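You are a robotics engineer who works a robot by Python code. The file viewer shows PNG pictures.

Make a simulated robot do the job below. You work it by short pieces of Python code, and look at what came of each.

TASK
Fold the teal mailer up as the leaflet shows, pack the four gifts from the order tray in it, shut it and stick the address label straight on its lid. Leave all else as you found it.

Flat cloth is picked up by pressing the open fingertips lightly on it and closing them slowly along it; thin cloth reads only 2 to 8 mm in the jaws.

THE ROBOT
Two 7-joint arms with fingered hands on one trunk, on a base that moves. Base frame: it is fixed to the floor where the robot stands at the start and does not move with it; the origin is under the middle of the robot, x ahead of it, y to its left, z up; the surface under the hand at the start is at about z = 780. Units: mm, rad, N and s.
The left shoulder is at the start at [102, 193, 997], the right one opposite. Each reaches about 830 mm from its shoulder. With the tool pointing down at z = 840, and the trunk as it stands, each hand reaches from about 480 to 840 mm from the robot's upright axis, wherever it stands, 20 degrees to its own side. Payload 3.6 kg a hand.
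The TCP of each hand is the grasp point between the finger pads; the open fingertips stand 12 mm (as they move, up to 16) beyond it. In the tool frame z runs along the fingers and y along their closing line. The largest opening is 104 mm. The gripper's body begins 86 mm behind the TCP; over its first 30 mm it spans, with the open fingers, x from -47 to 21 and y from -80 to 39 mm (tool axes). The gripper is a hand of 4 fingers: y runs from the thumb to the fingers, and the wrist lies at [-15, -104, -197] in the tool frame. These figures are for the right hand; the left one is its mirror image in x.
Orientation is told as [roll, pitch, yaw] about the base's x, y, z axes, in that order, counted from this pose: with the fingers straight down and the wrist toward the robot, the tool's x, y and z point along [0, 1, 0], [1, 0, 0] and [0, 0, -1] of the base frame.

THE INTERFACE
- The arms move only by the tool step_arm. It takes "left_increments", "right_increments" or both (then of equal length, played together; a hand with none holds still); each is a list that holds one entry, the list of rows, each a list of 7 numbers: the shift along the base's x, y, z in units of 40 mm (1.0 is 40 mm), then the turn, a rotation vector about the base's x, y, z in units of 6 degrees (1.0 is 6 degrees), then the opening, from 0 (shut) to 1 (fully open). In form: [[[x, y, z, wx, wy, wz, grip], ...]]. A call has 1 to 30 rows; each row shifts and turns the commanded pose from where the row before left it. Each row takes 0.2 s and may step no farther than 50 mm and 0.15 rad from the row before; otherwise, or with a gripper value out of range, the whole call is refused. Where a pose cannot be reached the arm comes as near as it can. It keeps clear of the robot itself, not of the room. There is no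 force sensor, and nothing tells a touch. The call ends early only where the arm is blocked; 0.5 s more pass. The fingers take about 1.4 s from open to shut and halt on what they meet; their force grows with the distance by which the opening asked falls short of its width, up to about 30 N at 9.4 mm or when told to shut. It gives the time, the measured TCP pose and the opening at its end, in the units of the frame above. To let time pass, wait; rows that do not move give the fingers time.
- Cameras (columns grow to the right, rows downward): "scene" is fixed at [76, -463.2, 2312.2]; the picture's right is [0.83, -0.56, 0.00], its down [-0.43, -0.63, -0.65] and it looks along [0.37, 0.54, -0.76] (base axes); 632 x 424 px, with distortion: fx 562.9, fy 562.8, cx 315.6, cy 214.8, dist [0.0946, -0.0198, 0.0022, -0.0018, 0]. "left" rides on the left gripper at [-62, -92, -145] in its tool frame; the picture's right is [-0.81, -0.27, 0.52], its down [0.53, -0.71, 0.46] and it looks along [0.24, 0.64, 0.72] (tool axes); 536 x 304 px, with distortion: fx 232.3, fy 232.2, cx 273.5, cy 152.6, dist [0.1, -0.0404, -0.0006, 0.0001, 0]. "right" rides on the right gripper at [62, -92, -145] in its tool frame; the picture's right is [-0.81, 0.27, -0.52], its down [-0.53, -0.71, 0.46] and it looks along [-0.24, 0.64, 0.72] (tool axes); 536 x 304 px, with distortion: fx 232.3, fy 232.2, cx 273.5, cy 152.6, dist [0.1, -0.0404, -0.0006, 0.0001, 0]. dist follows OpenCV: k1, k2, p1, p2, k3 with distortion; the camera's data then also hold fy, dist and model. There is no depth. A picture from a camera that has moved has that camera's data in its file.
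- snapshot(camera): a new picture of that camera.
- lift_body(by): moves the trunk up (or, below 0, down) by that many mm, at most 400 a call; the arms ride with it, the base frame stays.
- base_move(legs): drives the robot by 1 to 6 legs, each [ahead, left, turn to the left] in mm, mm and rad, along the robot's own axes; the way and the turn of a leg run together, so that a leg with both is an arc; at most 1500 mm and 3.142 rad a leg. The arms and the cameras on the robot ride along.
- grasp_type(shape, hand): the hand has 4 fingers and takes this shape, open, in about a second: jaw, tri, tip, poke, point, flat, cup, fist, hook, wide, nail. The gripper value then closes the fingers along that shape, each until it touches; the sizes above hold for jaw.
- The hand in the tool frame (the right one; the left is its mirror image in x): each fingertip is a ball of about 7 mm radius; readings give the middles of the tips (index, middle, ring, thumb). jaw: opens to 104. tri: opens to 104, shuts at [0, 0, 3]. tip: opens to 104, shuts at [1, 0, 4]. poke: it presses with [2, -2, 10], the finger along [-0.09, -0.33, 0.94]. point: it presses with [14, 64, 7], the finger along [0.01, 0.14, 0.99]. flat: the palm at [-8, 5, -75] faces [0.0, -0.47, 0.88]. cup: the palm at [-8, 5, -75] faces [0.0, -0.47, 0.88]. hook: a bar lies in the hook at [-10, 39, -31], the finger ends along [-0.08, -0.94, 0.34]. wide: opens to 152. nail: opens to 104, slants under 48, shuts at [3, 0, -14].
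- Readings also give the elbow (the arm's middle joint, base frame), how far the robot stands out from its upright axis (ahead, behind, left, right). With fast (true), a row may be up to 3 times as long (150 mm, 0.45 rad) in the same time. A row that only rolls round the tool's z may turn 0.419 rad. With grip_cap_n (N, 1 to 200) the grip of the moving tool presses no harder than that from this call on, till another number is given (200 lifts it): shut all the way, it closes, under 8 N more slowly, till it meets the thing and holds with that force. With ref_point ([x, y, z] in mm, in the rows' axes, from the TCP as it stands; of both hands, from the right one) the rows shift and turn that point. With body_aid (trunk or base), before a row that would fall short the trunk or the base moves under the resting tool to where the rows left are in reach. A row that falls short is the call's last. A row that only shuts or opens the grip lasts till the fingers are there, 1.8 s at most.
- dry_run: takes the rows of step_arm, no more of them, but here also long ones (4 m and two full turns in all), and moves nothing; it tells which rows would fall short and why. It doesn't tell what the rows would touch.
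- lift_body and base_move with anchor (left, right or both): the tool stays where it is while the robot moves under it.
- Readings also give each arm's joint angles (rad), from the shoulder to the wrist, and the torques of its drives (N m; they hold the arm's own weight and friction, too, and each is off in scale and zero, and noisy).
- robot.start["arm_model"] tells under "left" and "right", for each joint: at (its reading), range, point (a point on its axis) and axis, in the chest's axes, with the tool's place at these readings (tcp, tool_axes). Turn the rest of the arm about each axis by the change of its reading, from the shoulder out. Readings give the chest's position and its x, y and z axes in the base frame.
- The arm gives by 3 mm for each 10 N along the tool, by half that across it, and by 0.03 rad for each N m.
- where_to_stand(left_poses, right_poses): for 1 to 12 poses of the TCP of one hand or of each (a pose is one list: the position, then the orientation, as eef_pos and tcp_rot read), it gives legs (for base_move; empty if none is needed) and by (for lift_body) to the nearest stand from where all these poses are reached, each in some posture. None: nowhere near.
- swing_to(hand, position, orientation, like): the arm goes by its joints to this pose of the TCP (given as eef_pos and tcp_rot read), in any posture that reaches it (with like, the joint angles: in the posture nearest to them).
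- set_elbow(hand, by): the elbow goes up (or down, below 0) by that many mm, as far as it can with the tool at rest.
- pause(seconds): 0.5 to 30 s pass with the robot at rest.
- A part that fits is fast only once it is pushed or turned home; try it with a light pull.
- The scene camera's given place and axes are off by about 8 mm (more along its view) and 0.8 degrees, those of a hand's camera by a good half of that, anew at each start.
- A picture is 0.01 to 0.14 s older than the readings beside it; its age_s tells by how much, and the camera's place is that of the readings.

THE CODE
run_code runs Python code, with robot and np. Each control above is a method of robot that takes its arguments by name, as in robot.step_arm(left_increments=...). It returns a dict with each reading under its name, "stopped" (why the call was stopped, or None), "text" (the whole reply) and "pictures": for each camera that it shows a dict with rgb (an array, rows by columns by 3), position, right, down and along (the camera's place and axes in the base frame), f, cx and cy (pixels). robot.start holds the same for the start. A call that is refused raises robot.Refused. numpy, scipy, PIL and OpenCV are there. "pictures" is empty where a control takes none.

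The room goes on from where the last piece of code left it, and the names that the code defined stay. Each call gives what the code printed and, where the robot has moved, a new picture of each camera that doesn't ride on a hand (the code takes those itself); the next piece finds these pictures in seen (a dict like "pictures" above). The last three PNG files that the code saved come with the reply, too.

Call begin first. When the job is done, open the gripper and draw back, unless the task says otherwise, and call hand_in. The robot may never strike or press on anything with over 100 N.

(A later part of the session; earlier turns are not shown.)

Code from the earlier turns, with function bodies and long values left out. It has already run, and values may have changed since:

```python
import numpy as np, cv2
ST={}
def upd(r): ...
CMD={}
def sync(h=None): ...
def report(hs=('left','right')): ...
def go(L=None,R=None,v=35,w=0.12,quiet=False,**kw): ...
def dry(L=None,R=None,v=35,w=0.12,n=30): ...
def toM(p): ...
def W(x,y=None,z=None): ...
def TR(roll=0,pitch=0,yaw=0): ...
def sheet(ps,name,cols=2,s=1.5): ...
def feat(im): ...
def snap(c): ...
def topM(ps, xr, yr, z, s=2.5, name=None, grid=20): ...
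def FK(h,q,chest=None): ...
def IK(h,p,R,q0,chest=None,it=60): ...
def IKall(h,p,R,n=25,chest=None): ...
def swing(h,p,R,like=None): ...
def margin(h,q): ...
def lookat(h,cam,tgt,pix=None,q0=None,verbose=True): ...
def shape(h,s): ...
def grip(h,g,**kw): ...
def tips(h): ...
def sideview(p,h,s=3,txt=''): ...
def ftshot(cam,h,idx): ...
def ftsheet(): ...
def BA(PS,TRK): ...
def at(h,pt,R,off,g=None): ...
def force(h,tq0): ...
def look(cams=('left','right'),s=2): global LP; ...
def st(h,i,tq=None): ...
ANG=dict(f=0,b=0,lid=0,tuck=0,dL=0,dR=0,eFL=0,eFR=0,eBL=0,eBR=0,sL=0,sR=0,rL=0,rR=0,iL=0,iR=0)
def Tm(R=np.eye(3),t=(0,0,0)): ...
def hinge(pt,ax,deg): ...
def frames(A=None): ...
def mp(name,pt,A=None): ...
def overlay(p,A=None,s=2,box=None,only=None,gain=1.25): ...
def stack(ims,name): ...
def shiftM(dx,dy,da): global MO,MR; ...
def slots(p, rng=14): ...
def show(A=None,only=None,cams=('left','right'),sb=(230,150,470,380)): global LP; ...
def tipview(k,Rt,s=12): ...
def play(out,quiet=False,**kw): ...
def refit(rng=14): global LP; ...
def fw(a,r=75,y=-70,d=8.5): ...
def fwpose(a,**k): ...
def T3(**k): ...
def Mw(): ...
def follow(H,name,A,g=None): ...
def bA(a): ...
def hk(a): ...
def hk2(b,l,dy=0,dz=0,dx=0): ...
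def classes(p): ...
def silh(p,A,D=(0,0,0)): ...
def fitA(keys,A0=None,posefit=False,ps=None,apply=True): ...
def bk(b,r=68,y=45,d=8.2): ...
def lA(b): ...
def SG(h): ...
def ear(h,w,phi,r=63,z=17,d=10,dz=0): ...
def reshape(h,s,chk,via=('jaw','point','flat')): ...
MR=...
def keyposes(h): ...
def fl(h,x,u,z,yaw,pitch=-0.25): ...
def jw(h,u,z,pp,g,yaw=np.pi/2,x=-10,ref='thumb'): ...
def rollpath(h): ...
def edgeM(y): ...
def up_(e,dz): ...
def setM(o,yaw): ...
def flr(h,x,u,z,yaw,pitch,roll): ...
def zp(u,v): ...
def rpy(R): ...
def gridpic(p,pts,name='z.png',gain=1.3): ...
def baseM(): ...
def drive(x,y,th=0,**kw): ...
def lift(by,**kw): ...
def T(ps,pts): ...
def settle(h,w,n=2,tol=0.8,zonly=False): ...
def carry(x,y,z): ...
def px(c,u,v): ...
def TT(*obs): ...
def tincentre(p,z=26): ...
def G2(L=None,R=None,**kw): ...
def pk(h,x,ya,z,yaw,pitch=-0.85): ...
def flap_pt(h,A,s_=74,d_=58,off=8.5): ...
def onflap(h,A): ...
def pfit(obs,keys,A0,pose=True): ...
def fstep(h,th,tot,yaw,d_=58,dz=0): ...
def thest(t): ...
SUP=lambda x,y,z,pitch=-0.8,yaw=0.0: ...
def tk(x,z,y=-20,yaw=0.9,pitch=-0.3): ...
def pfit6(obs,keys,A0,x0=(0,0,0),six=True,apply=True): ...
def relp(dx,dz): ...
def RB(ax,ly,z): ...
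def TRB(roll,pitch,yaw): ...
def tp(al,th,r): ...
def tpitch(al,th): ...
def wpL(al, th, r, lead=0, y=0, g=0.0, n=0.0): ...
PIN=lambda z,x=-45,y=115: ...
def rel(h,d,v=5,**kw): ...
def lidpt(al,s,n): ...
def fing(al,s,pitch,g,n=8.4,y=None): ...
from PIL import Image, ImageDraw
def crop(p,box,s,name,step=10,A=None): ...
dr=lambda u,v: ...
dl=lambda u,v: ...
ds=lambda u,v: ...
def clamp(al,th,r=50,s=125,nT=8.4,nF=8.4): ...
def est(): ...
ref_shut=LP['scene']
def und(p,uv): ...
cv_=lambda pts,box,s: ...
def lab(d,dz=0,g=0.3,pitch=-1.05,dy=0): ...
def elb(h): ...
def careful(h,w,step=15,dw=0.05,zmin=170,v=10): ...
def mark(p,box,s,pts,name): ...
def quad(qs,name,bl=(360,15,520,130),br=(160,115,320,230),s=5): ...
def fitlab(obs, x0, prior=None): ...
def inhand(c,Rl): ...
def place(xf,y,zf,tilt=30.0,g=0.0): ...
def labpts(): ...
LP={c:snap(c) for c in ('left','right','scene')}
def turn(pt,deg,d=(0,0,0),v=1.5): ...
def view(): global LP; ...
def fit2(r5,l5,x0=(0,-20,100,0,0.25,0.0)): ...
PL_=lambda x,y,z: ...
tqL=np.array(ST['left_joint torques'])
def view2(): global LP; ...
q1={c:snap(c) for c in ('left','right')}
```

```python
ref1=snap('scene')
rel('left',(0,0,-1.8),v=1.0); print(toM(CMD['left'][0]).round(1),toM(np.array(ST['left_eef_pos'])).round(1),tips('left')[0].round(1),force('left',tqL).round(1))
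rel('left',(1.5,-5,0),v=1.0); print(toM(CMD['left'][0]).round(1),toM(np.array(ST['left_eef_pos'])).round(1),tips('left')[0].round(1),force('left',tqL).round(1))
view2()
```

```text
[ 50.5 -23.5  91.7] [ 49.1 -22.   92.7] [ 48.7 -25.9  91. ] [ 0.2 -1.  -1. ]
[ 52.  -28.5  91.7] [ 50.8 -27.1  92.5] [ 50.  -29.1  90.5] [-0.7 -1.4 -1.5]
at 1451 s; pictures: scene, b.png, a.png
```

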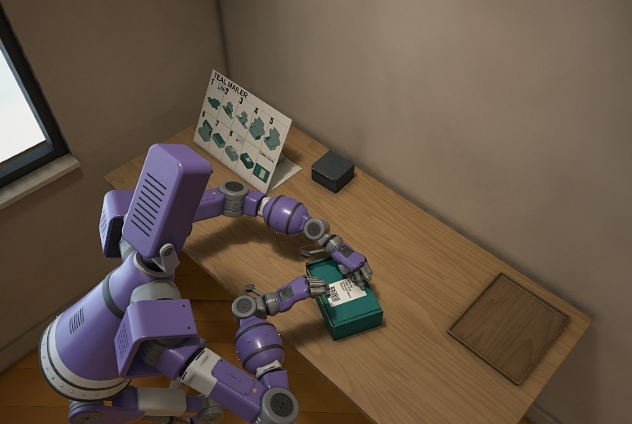

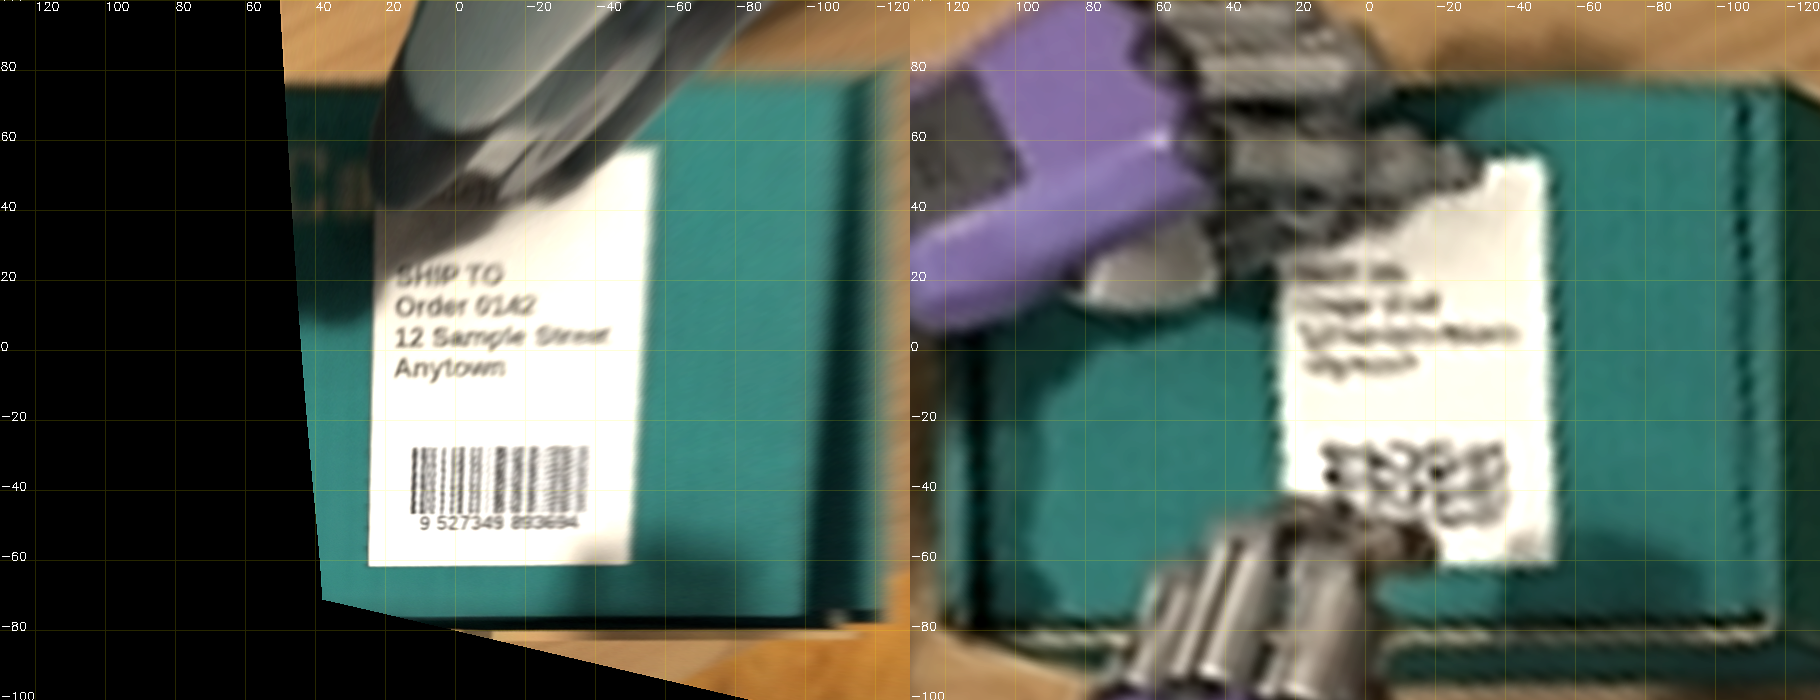

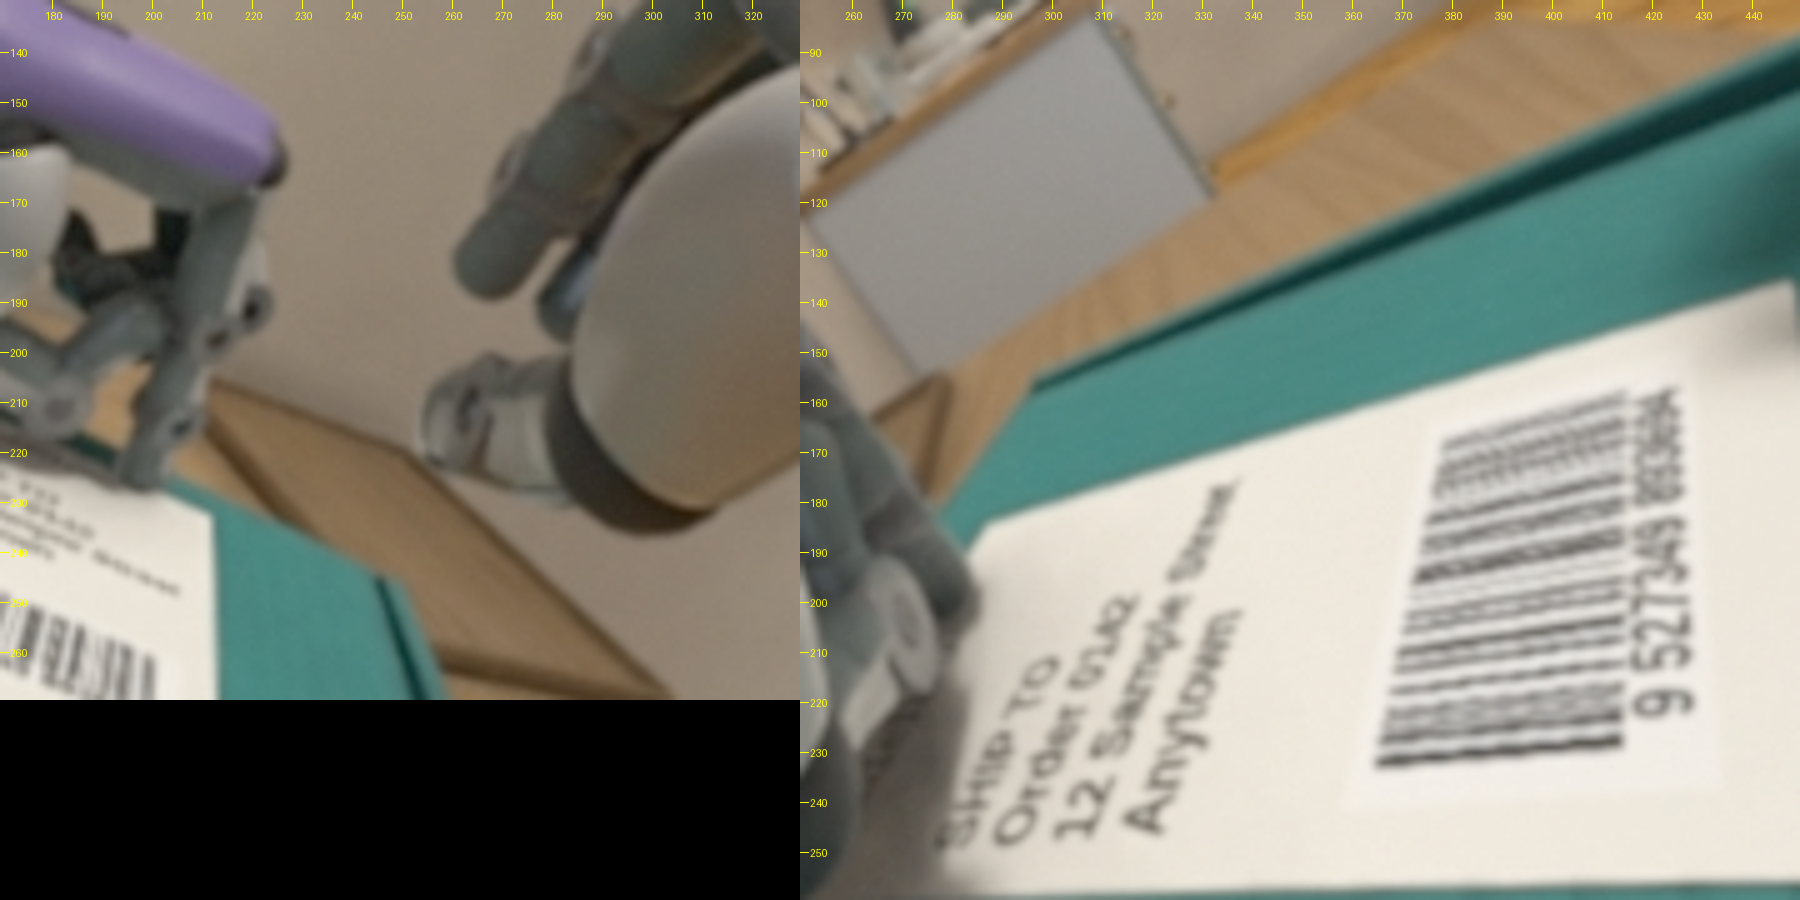

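```python
rel('left',(0,0,15),v=4)
G2(R=[(W(-40,-200,220),TR(0,-0.7,0.5),0.12)],v=20); print(elb('right'))
def press(x,y,F=8.0):
    go(L=[PL_(x,y,102)],v=12,quiet=True)
    go(L=[PL_(x,y,95)],v=4,quiet=True); t0=np.array(ST['left_joint torques'])
    for z in (87,83,81,79,77):
        go(L=[PL_(x,y,z)],v=3,quiet=True)
        if ST['stopped']: raise RuntimeError(ST['stopped'])
        f=force('left',t0)
        if -f[2]>F-1.5: break
    robot.pause(seconds=0.8)
    print((x,y),z,tips('left')[0].round(1),f.round(1))
    go(L=[PL_(x,y,102)],v=5,quiet=True)
for x,y in ((-3,-14),(43,-14),(43,12),(43,-40)): press(x,y)
view2()
```

```text
DRY(5 rows): right hand would fall short: row 1, 2, 3 (row 1: joint 4 at its end (1 is at the shoulder); short by 30.0 mm and 0.105 rad; another posture of the arm reaches the last pose; with body_aid the robot looks for a place from which the rows are in reach)
Traceback (most recent call last):
  File "code225", line 2, in <module>
    G2(R=[(W(-40,-200,220),TR(0,-0.7,0.5),0.12)],v=20); print(elb('right'))
    ~~^^^^^^^^^^^^^^^^^^^^^^^^^^^^^^^^^^^^^^^^^^^^^^^^
  File "code140", line 2, in G2
    if not dry(L=L,R=R,v=48,w=0.14): raise RuntimeError('not in reach')
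                                     ^^^^^^^^^^^^^^^^^^^^^^^^^^^^^^^^^^
RuntimeError: not in reach
at 1452 s; pictures: scene
```

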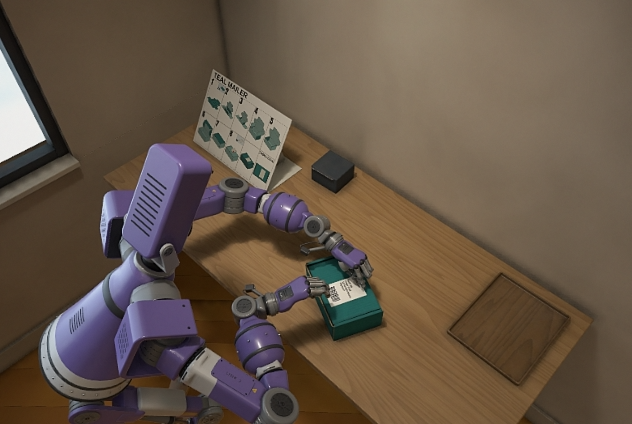

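```python
sync()
G2(R=[(W(-50,-110,178),TR(0,-1.0,0.1),0.12),(W(0,-220,210),TR(0,-0.7,0.6),0.12)],v=20); print(elb('right'))
def press(x,y,F=8.0):
    go(L=[PL_(x,y,102)],v=12,quiet=True)
    go(L=[PL_(x,y,95)],v=4,quiet=True); t0=np.array(ST['left_joint torques'])
    for z in (87,83,81,79,77):
        go(L=[PL_(x,y,z)],v=3,quiet=True)
        if ST['stopped']: raise RuntimeError(ST['stopped'])
        f=force('left',t0)
        if -f[2]>F-1.5: break
    robot.pause(seconds=0.8)
    print((x,y),z,tips('left')[0].round(1),f.round(1))
    go(L=[PL_(x,y,102)],v=5,quiet=True)
print(dry(L=[PL_(x,y,85) for x,y in ((-3,-14),(43,12),(43,-40),(-50,-40),(-50,12))]),elb('left'))
for x,y in ((-3,-14),(43,-14),(43,12),(43,-40)): press(x,y)
view2()
```

```text
DRY(7 rows): every row is in reach
right pos [  -1.  -220.7  210.3] err [-1.  -0.7  0.3] rot 0.006 w 10.3
[-437.08 -418.95  228.1 ]
DRY(11 rows): every row is in reach
True [-241.12  357.17  212.7 ]
(-3, -14) 81 [ -2.4 -15.   86.9] [ 0.2  0.6 -8.7]
(43, -14) 83 [ 44.1 -15.4  90.3] [ 0.5 -0.6 -7.5]
(43, 12) 81 [43.3 11.7 88.6] [ 1.1 -1.1 -9.4]
(43, -40) 83 [ 43.4 -40.6  88.4] [-0.4  0.7 -6.7]
at 1482 s; pictures: scene, b.png, a.png
```

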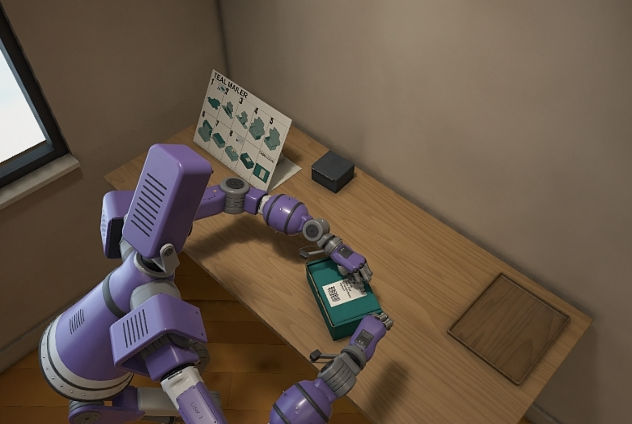

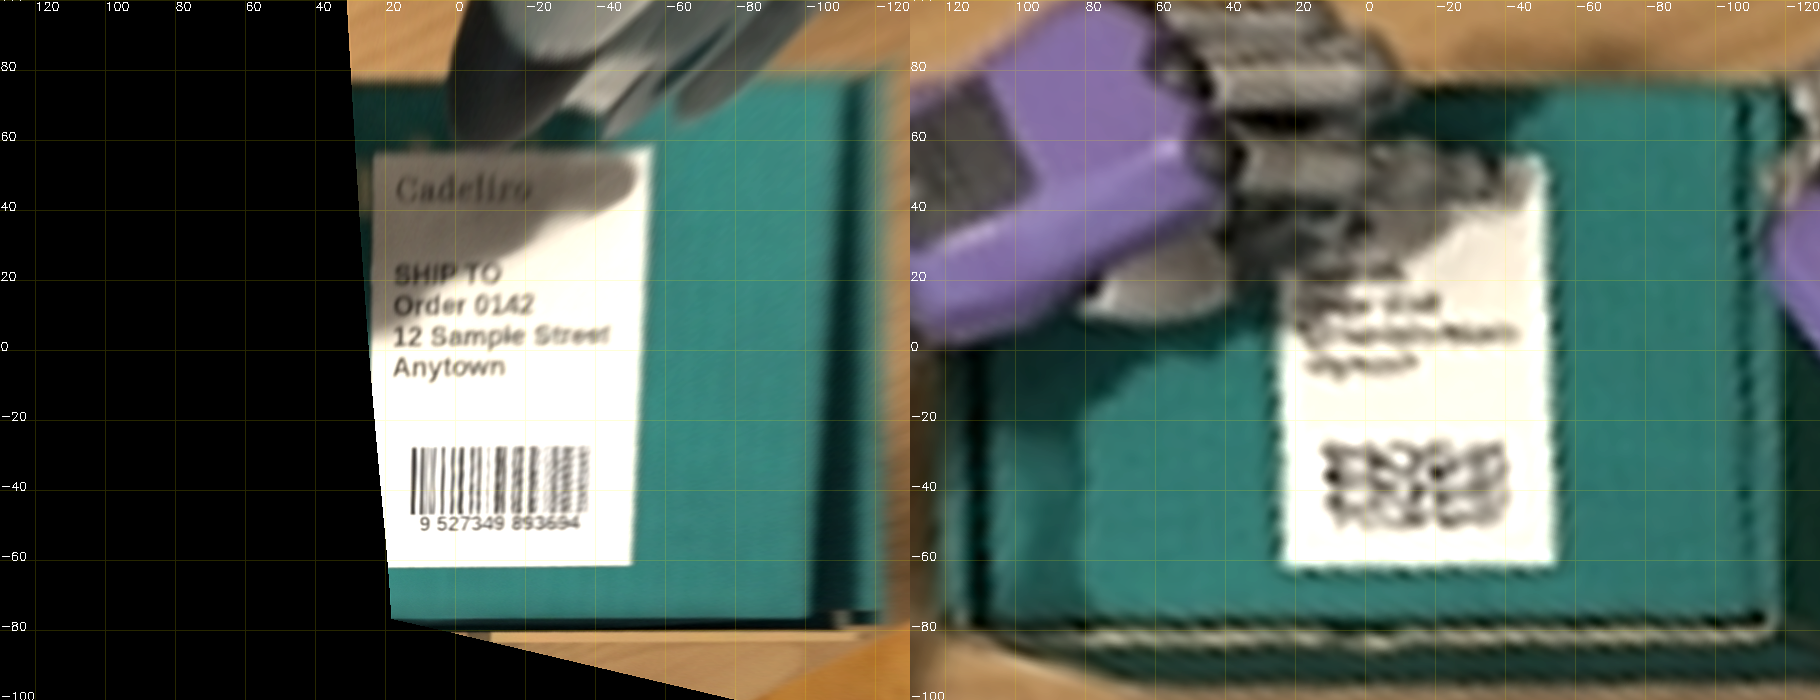

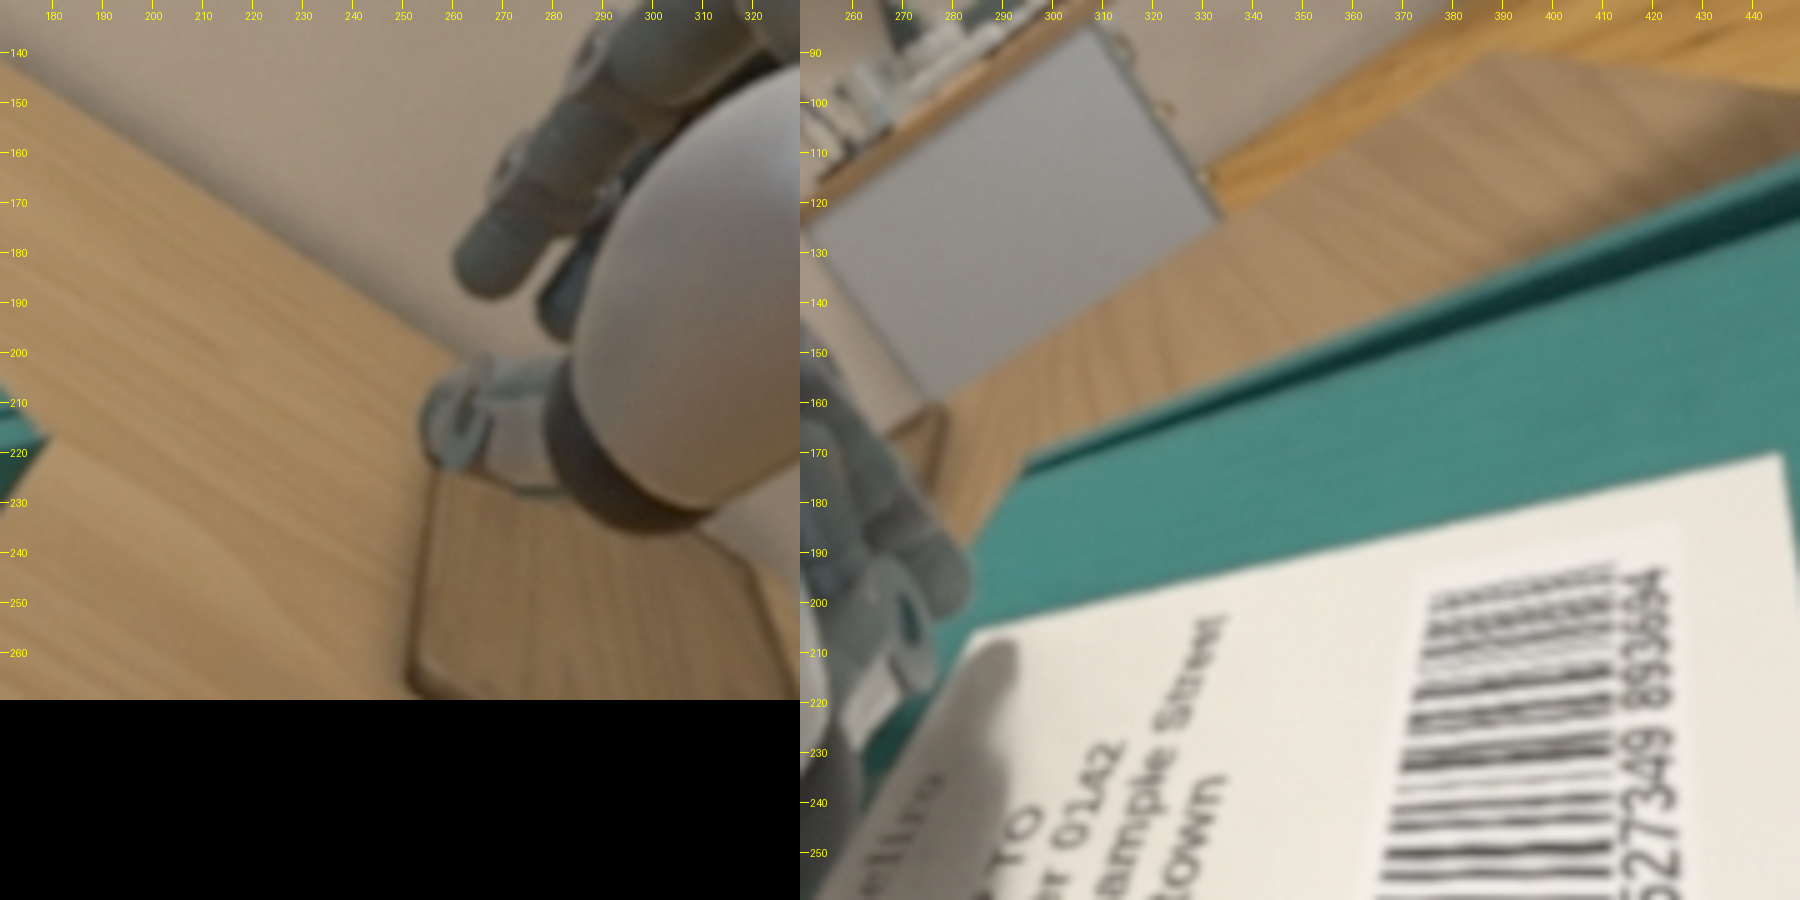

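```python
for x,y in ((12,-40),(18,-14),(12,12),(-19,12),(-25,-14),(-19,-40),(-49,-40),(-49,-14),(-49,12)):
    press(x,y)
    if elb('left')[2]<150: upd(robot.set_elbow(hand='left',by=60.0))
print(elb('left'))
G2(L=[PL_(-20,40,150),pk('left',40,150,230,0.8,-0.4)],v=20)
show(ANG,only=['lid'])
```

```text
(12, -40) 83 [ 13.6 -42.2  86.5] [-0.  -1.1 -7.5]
(18, -14) 83 [ 18.4 -16.6  89.5] [ 1.3 -0.9 -6.9]
(12, 12) 81 [12.4  9.9 86.4] [-1.1  1.3 -6.6]
(-19, 12) 79 [-18.1   9.4  86.7] [-0.9  1.6 -9.7]
(-25, -14) 81 [-25.1 -14.7  86.1] [-0.1  1.1 -6.8]
(-19, -40) 81 [-18.6 -41.7  87. ] [-2.4  1.7 -6.6]
(-49, -40) 81 [-49.1 -41.5  86.6] [ 0.6  0.4 -7.1]
(-49, -14) 81 [-50.7 -15.5  87. ] [ 0.4 -0.6 -7.3]
(-49, 12) 81 [-48.2  10.8  86.9] [ 0.5 -0.8 -6.5]
[-261.73  431.38  313.8 ]
DRY(6 rows): every row is in reach
left pos [ 39.9 151.3 232. ] err [-1.1 -1.2 -1.2] rot 0.008 w 0.0
at 1540 s; pictures: scene, hands.png, sc.png
```

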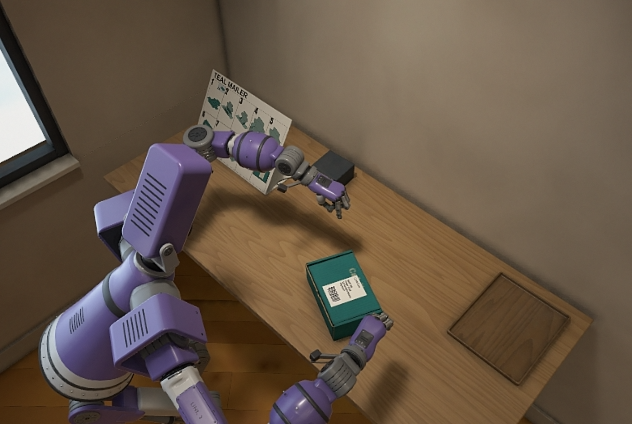

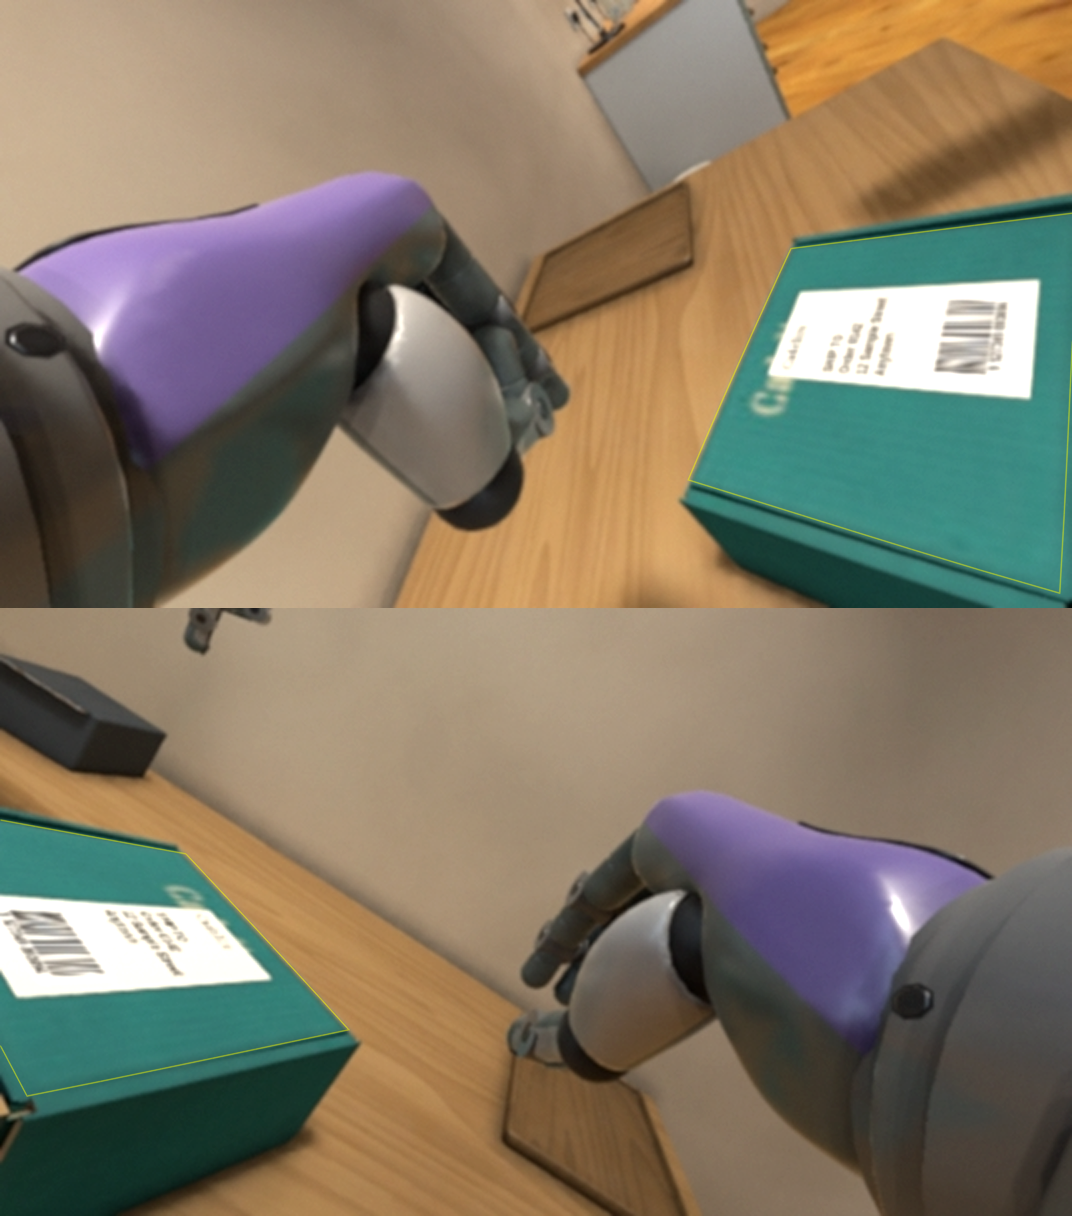

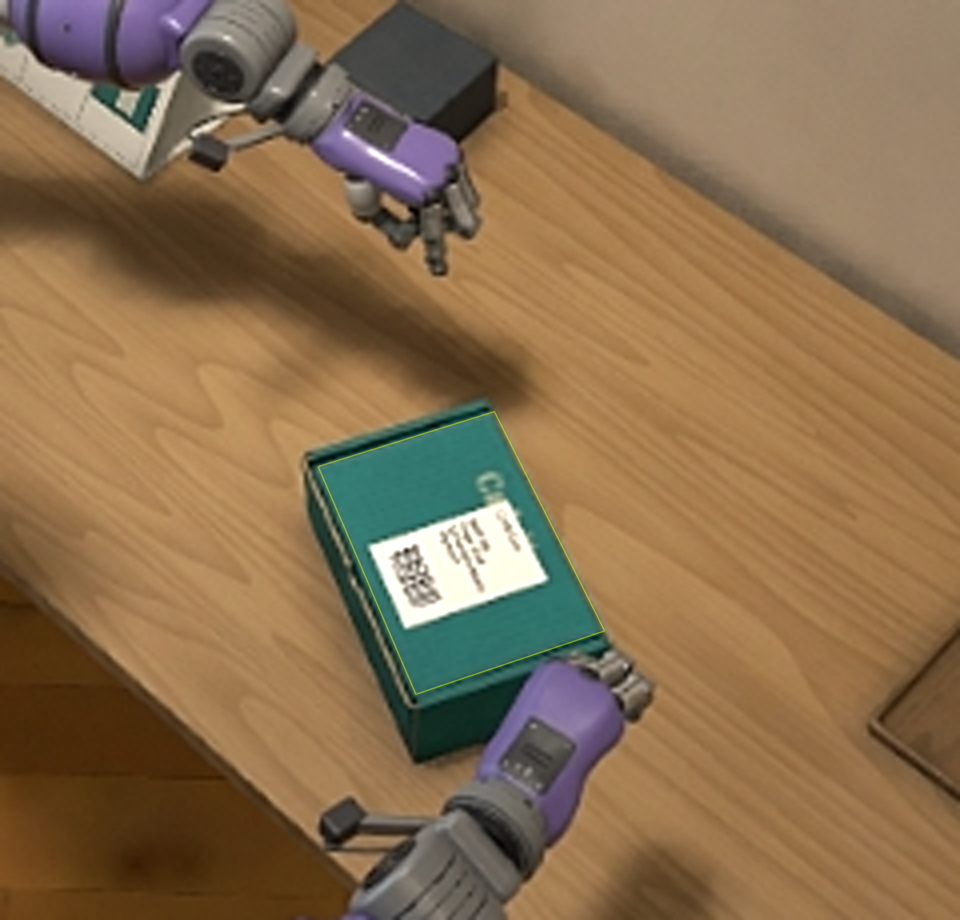

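```python
wv=lookat('right',(-70,-10,330),(0,0,85)); ok=dry(R=[wv])
if ok and toM(wv[0])[2]>150: go(R=[wv],v=25)
print(elb('right'),elb('left'))
t1={c:snap(c) for c in ('left','right','scene')}
robot.pause(seconds=25.0)
t2={c:snap(c) for c in ('left','right','scene')}
sheet([t2['right']],'hands.png',1,2)
topM([t2['right']],(-100,100),(-140,140),781+82.5,4,'c.png',20)
d=np.hstack([np.abs(t2[c]['rgb'].astype(int)-t1[c]['rgb'].astype(int)).sum(2) for c in ('left','right')])
Image.fromarray(np.clip(d*3,0,255).astype(np.uint8)).save('a.png')
```

```text
look right [ 23. -88. 181.] z [-0.13 -0.36 -0.93] y [ 0.91  0.33 -0.25] [ 1.98  0.49 -1.03  1.45  0.93 -1.75  0.27]
DRY(9 rows): every row is in reach
right pos [ 24.1 -88.7 181.7] err [ 1.2 -0.3  0.9] rot 0.004 w 10.3
[-230.2  -250.22  278.2 ] [-292.18  467.36  348.6 ]
at 1567 s; pictures: scene, hands.png, c.png, a.png
```

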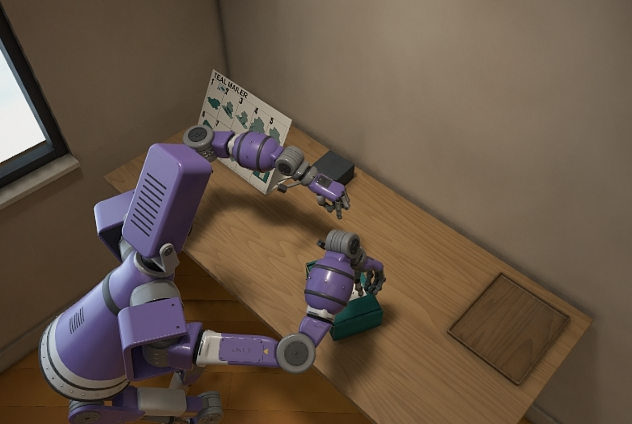

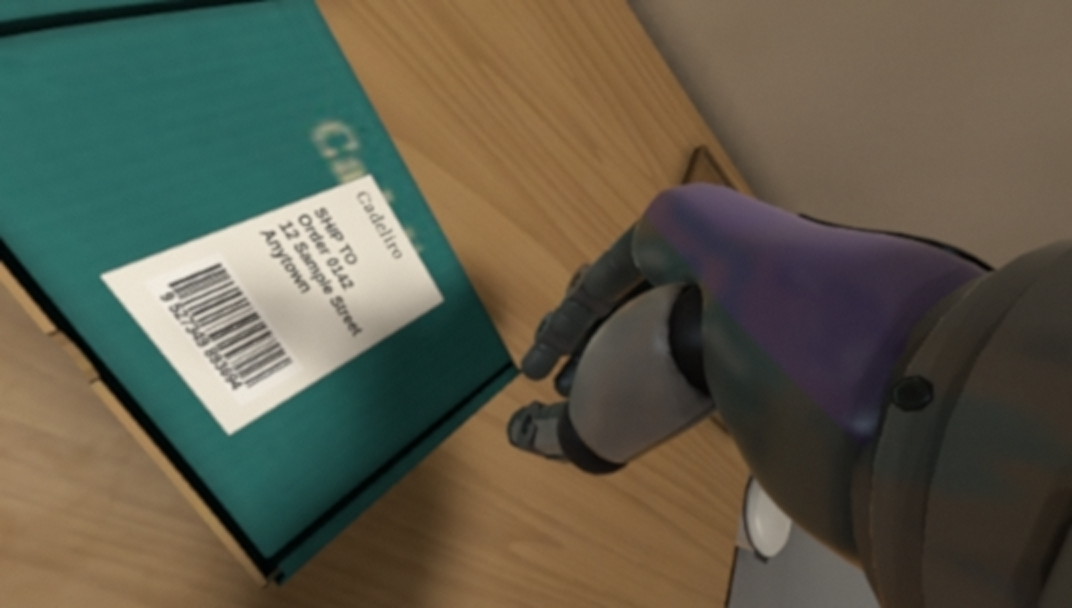

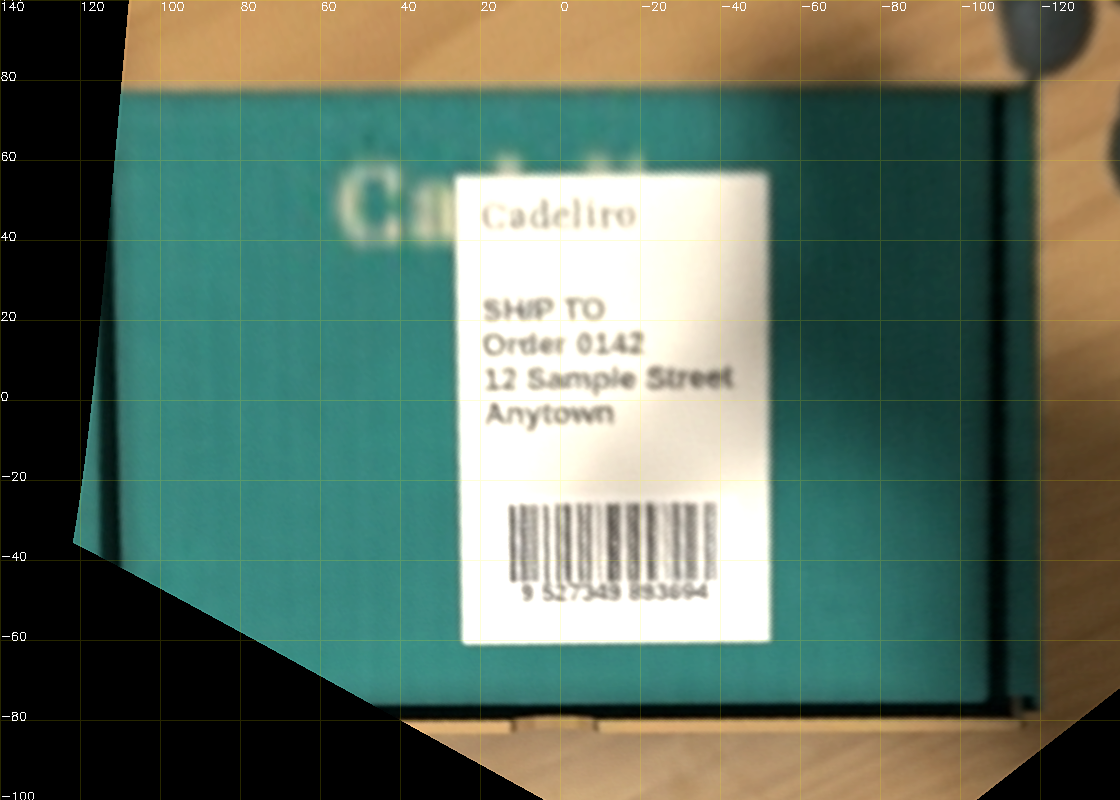

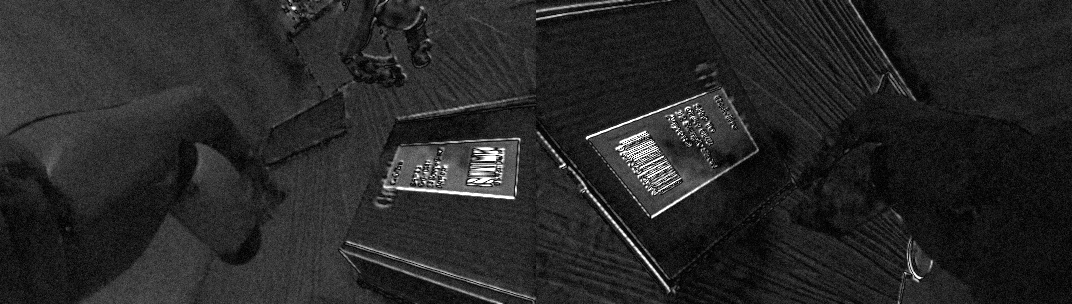

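```python
G2(R=[(W(20,-170,260),TR(0,-0.4,0.3),0.12)],v=25)
r=robot.base_move(legs=[[-380.0,0.0,0.0]]); upd(r); sync(); print(r['stopped'],baseM())
shape('left','jaw'); grip('left',1.0,grip_cap_n=200); grip('right',1.0,grip_cap_n=200); report()
robot.pause(seconds=10.0)
fin=snap('scene'); st=robot.start['pictures']['scene']['rgb']
Image.fromarray(np.hstack([st,fin['rgb']])).resize((1896,636),Image.BICUBIC).save('a.png')
a1=crop(ref_shut,(295,240,395,350),7,'b.png'); a2=crop(fin,(295,240,395,350),7,'b.png')
im=Image.new('RGB',(1400,770)); im.paste(a1,(0,0)); im.paste(a2,(700,0)); im.save('b.png')
d=np.abs(fin['rgb'].astype(int)-st.astype(int)).sum(2)
Image.fromarray(np.clip(d*2,0,255).astype(np.uint8)).resize((1264,848)).save('c.png')
```

```text
DRY(6 rows): every row is in reach
right pos [  20.5 -170.2  260.1] err [ 0.5 -0.2  0.1] rot 0.006 w 10.3
None (array([-985.03,   62.44]), np.float64(0.006024286915296384))
left pos [-340.1  146.8  231.6] err [ 1.  -0.9 -0.6] rot 0.000 w 97.8
right pos [-359.9 -174.   260.6] err [1.1 0.8 1.9] rot 0.000 w 98.6
at 1591 s; pictures: scene, a.png, b.png, c.png
```

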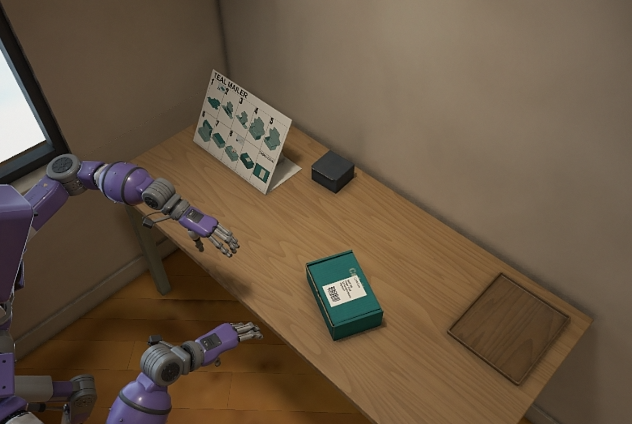

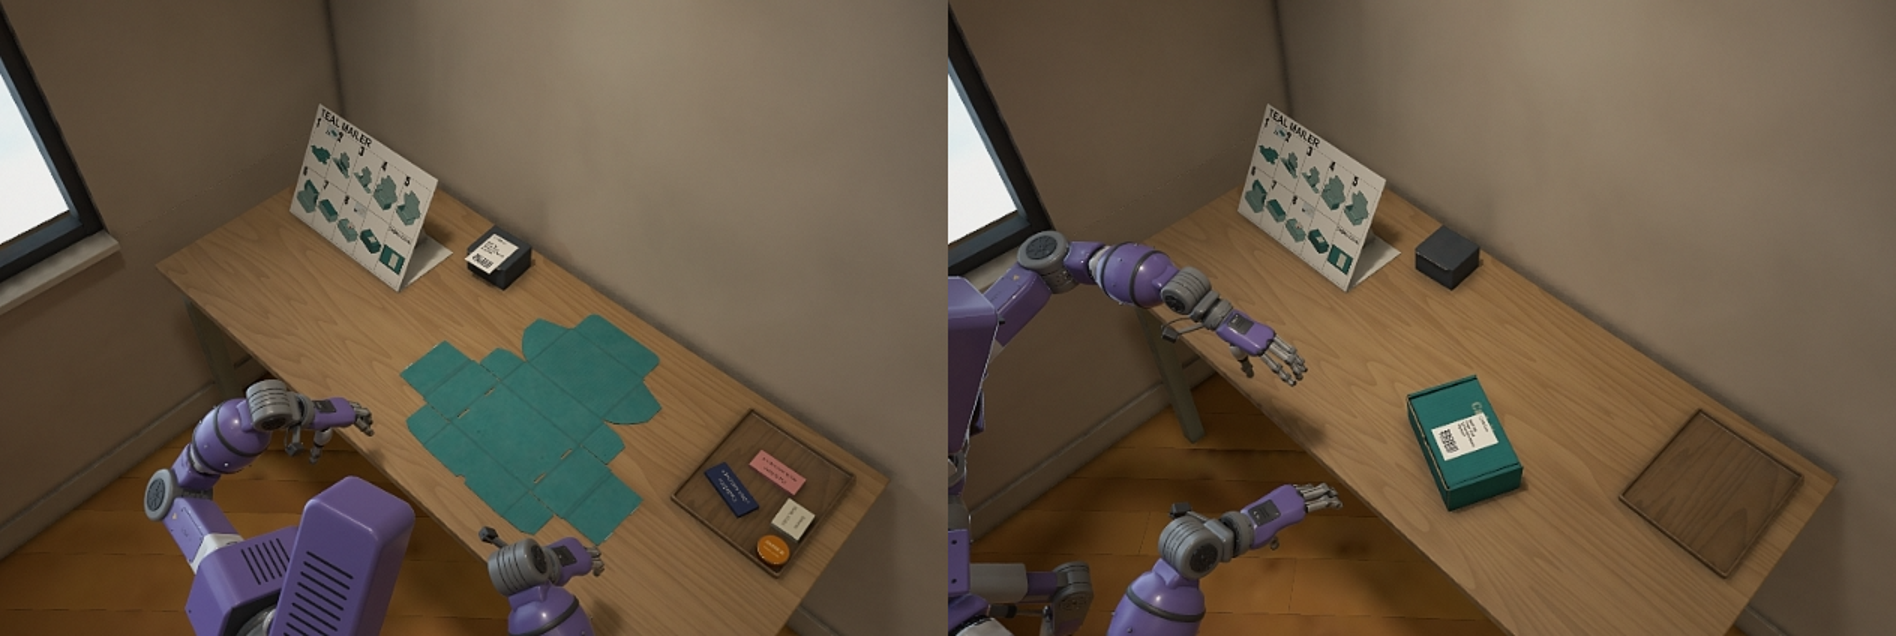

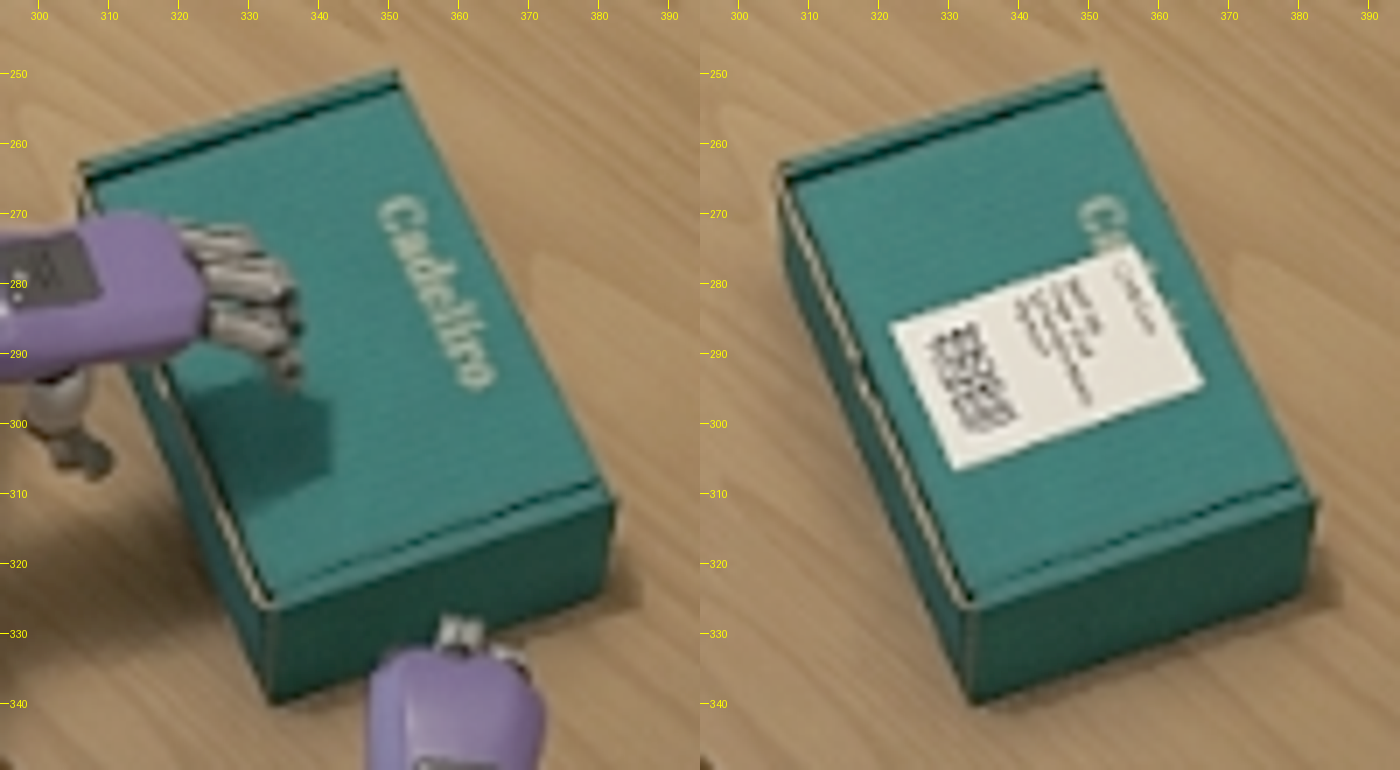

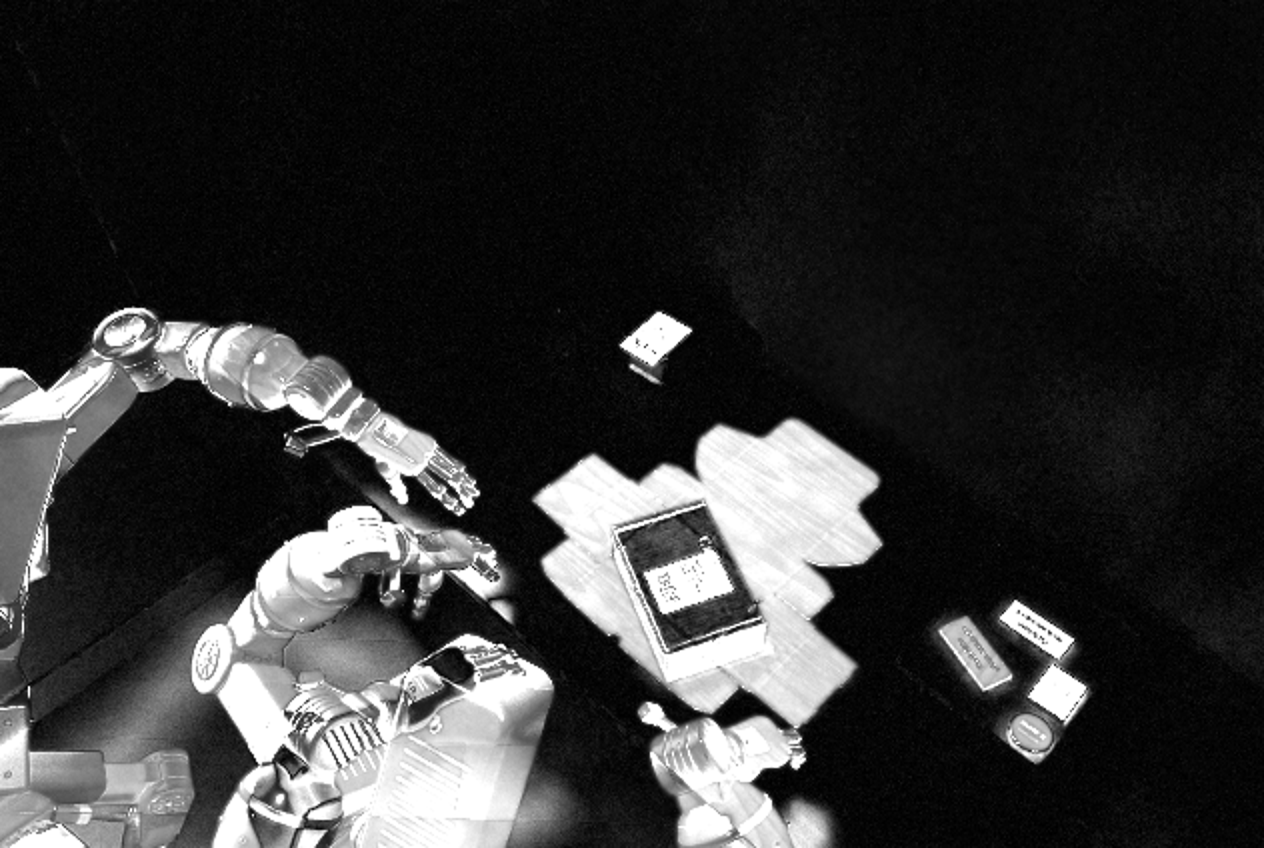

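Request:
hand_in()

```text
Handed in.
```

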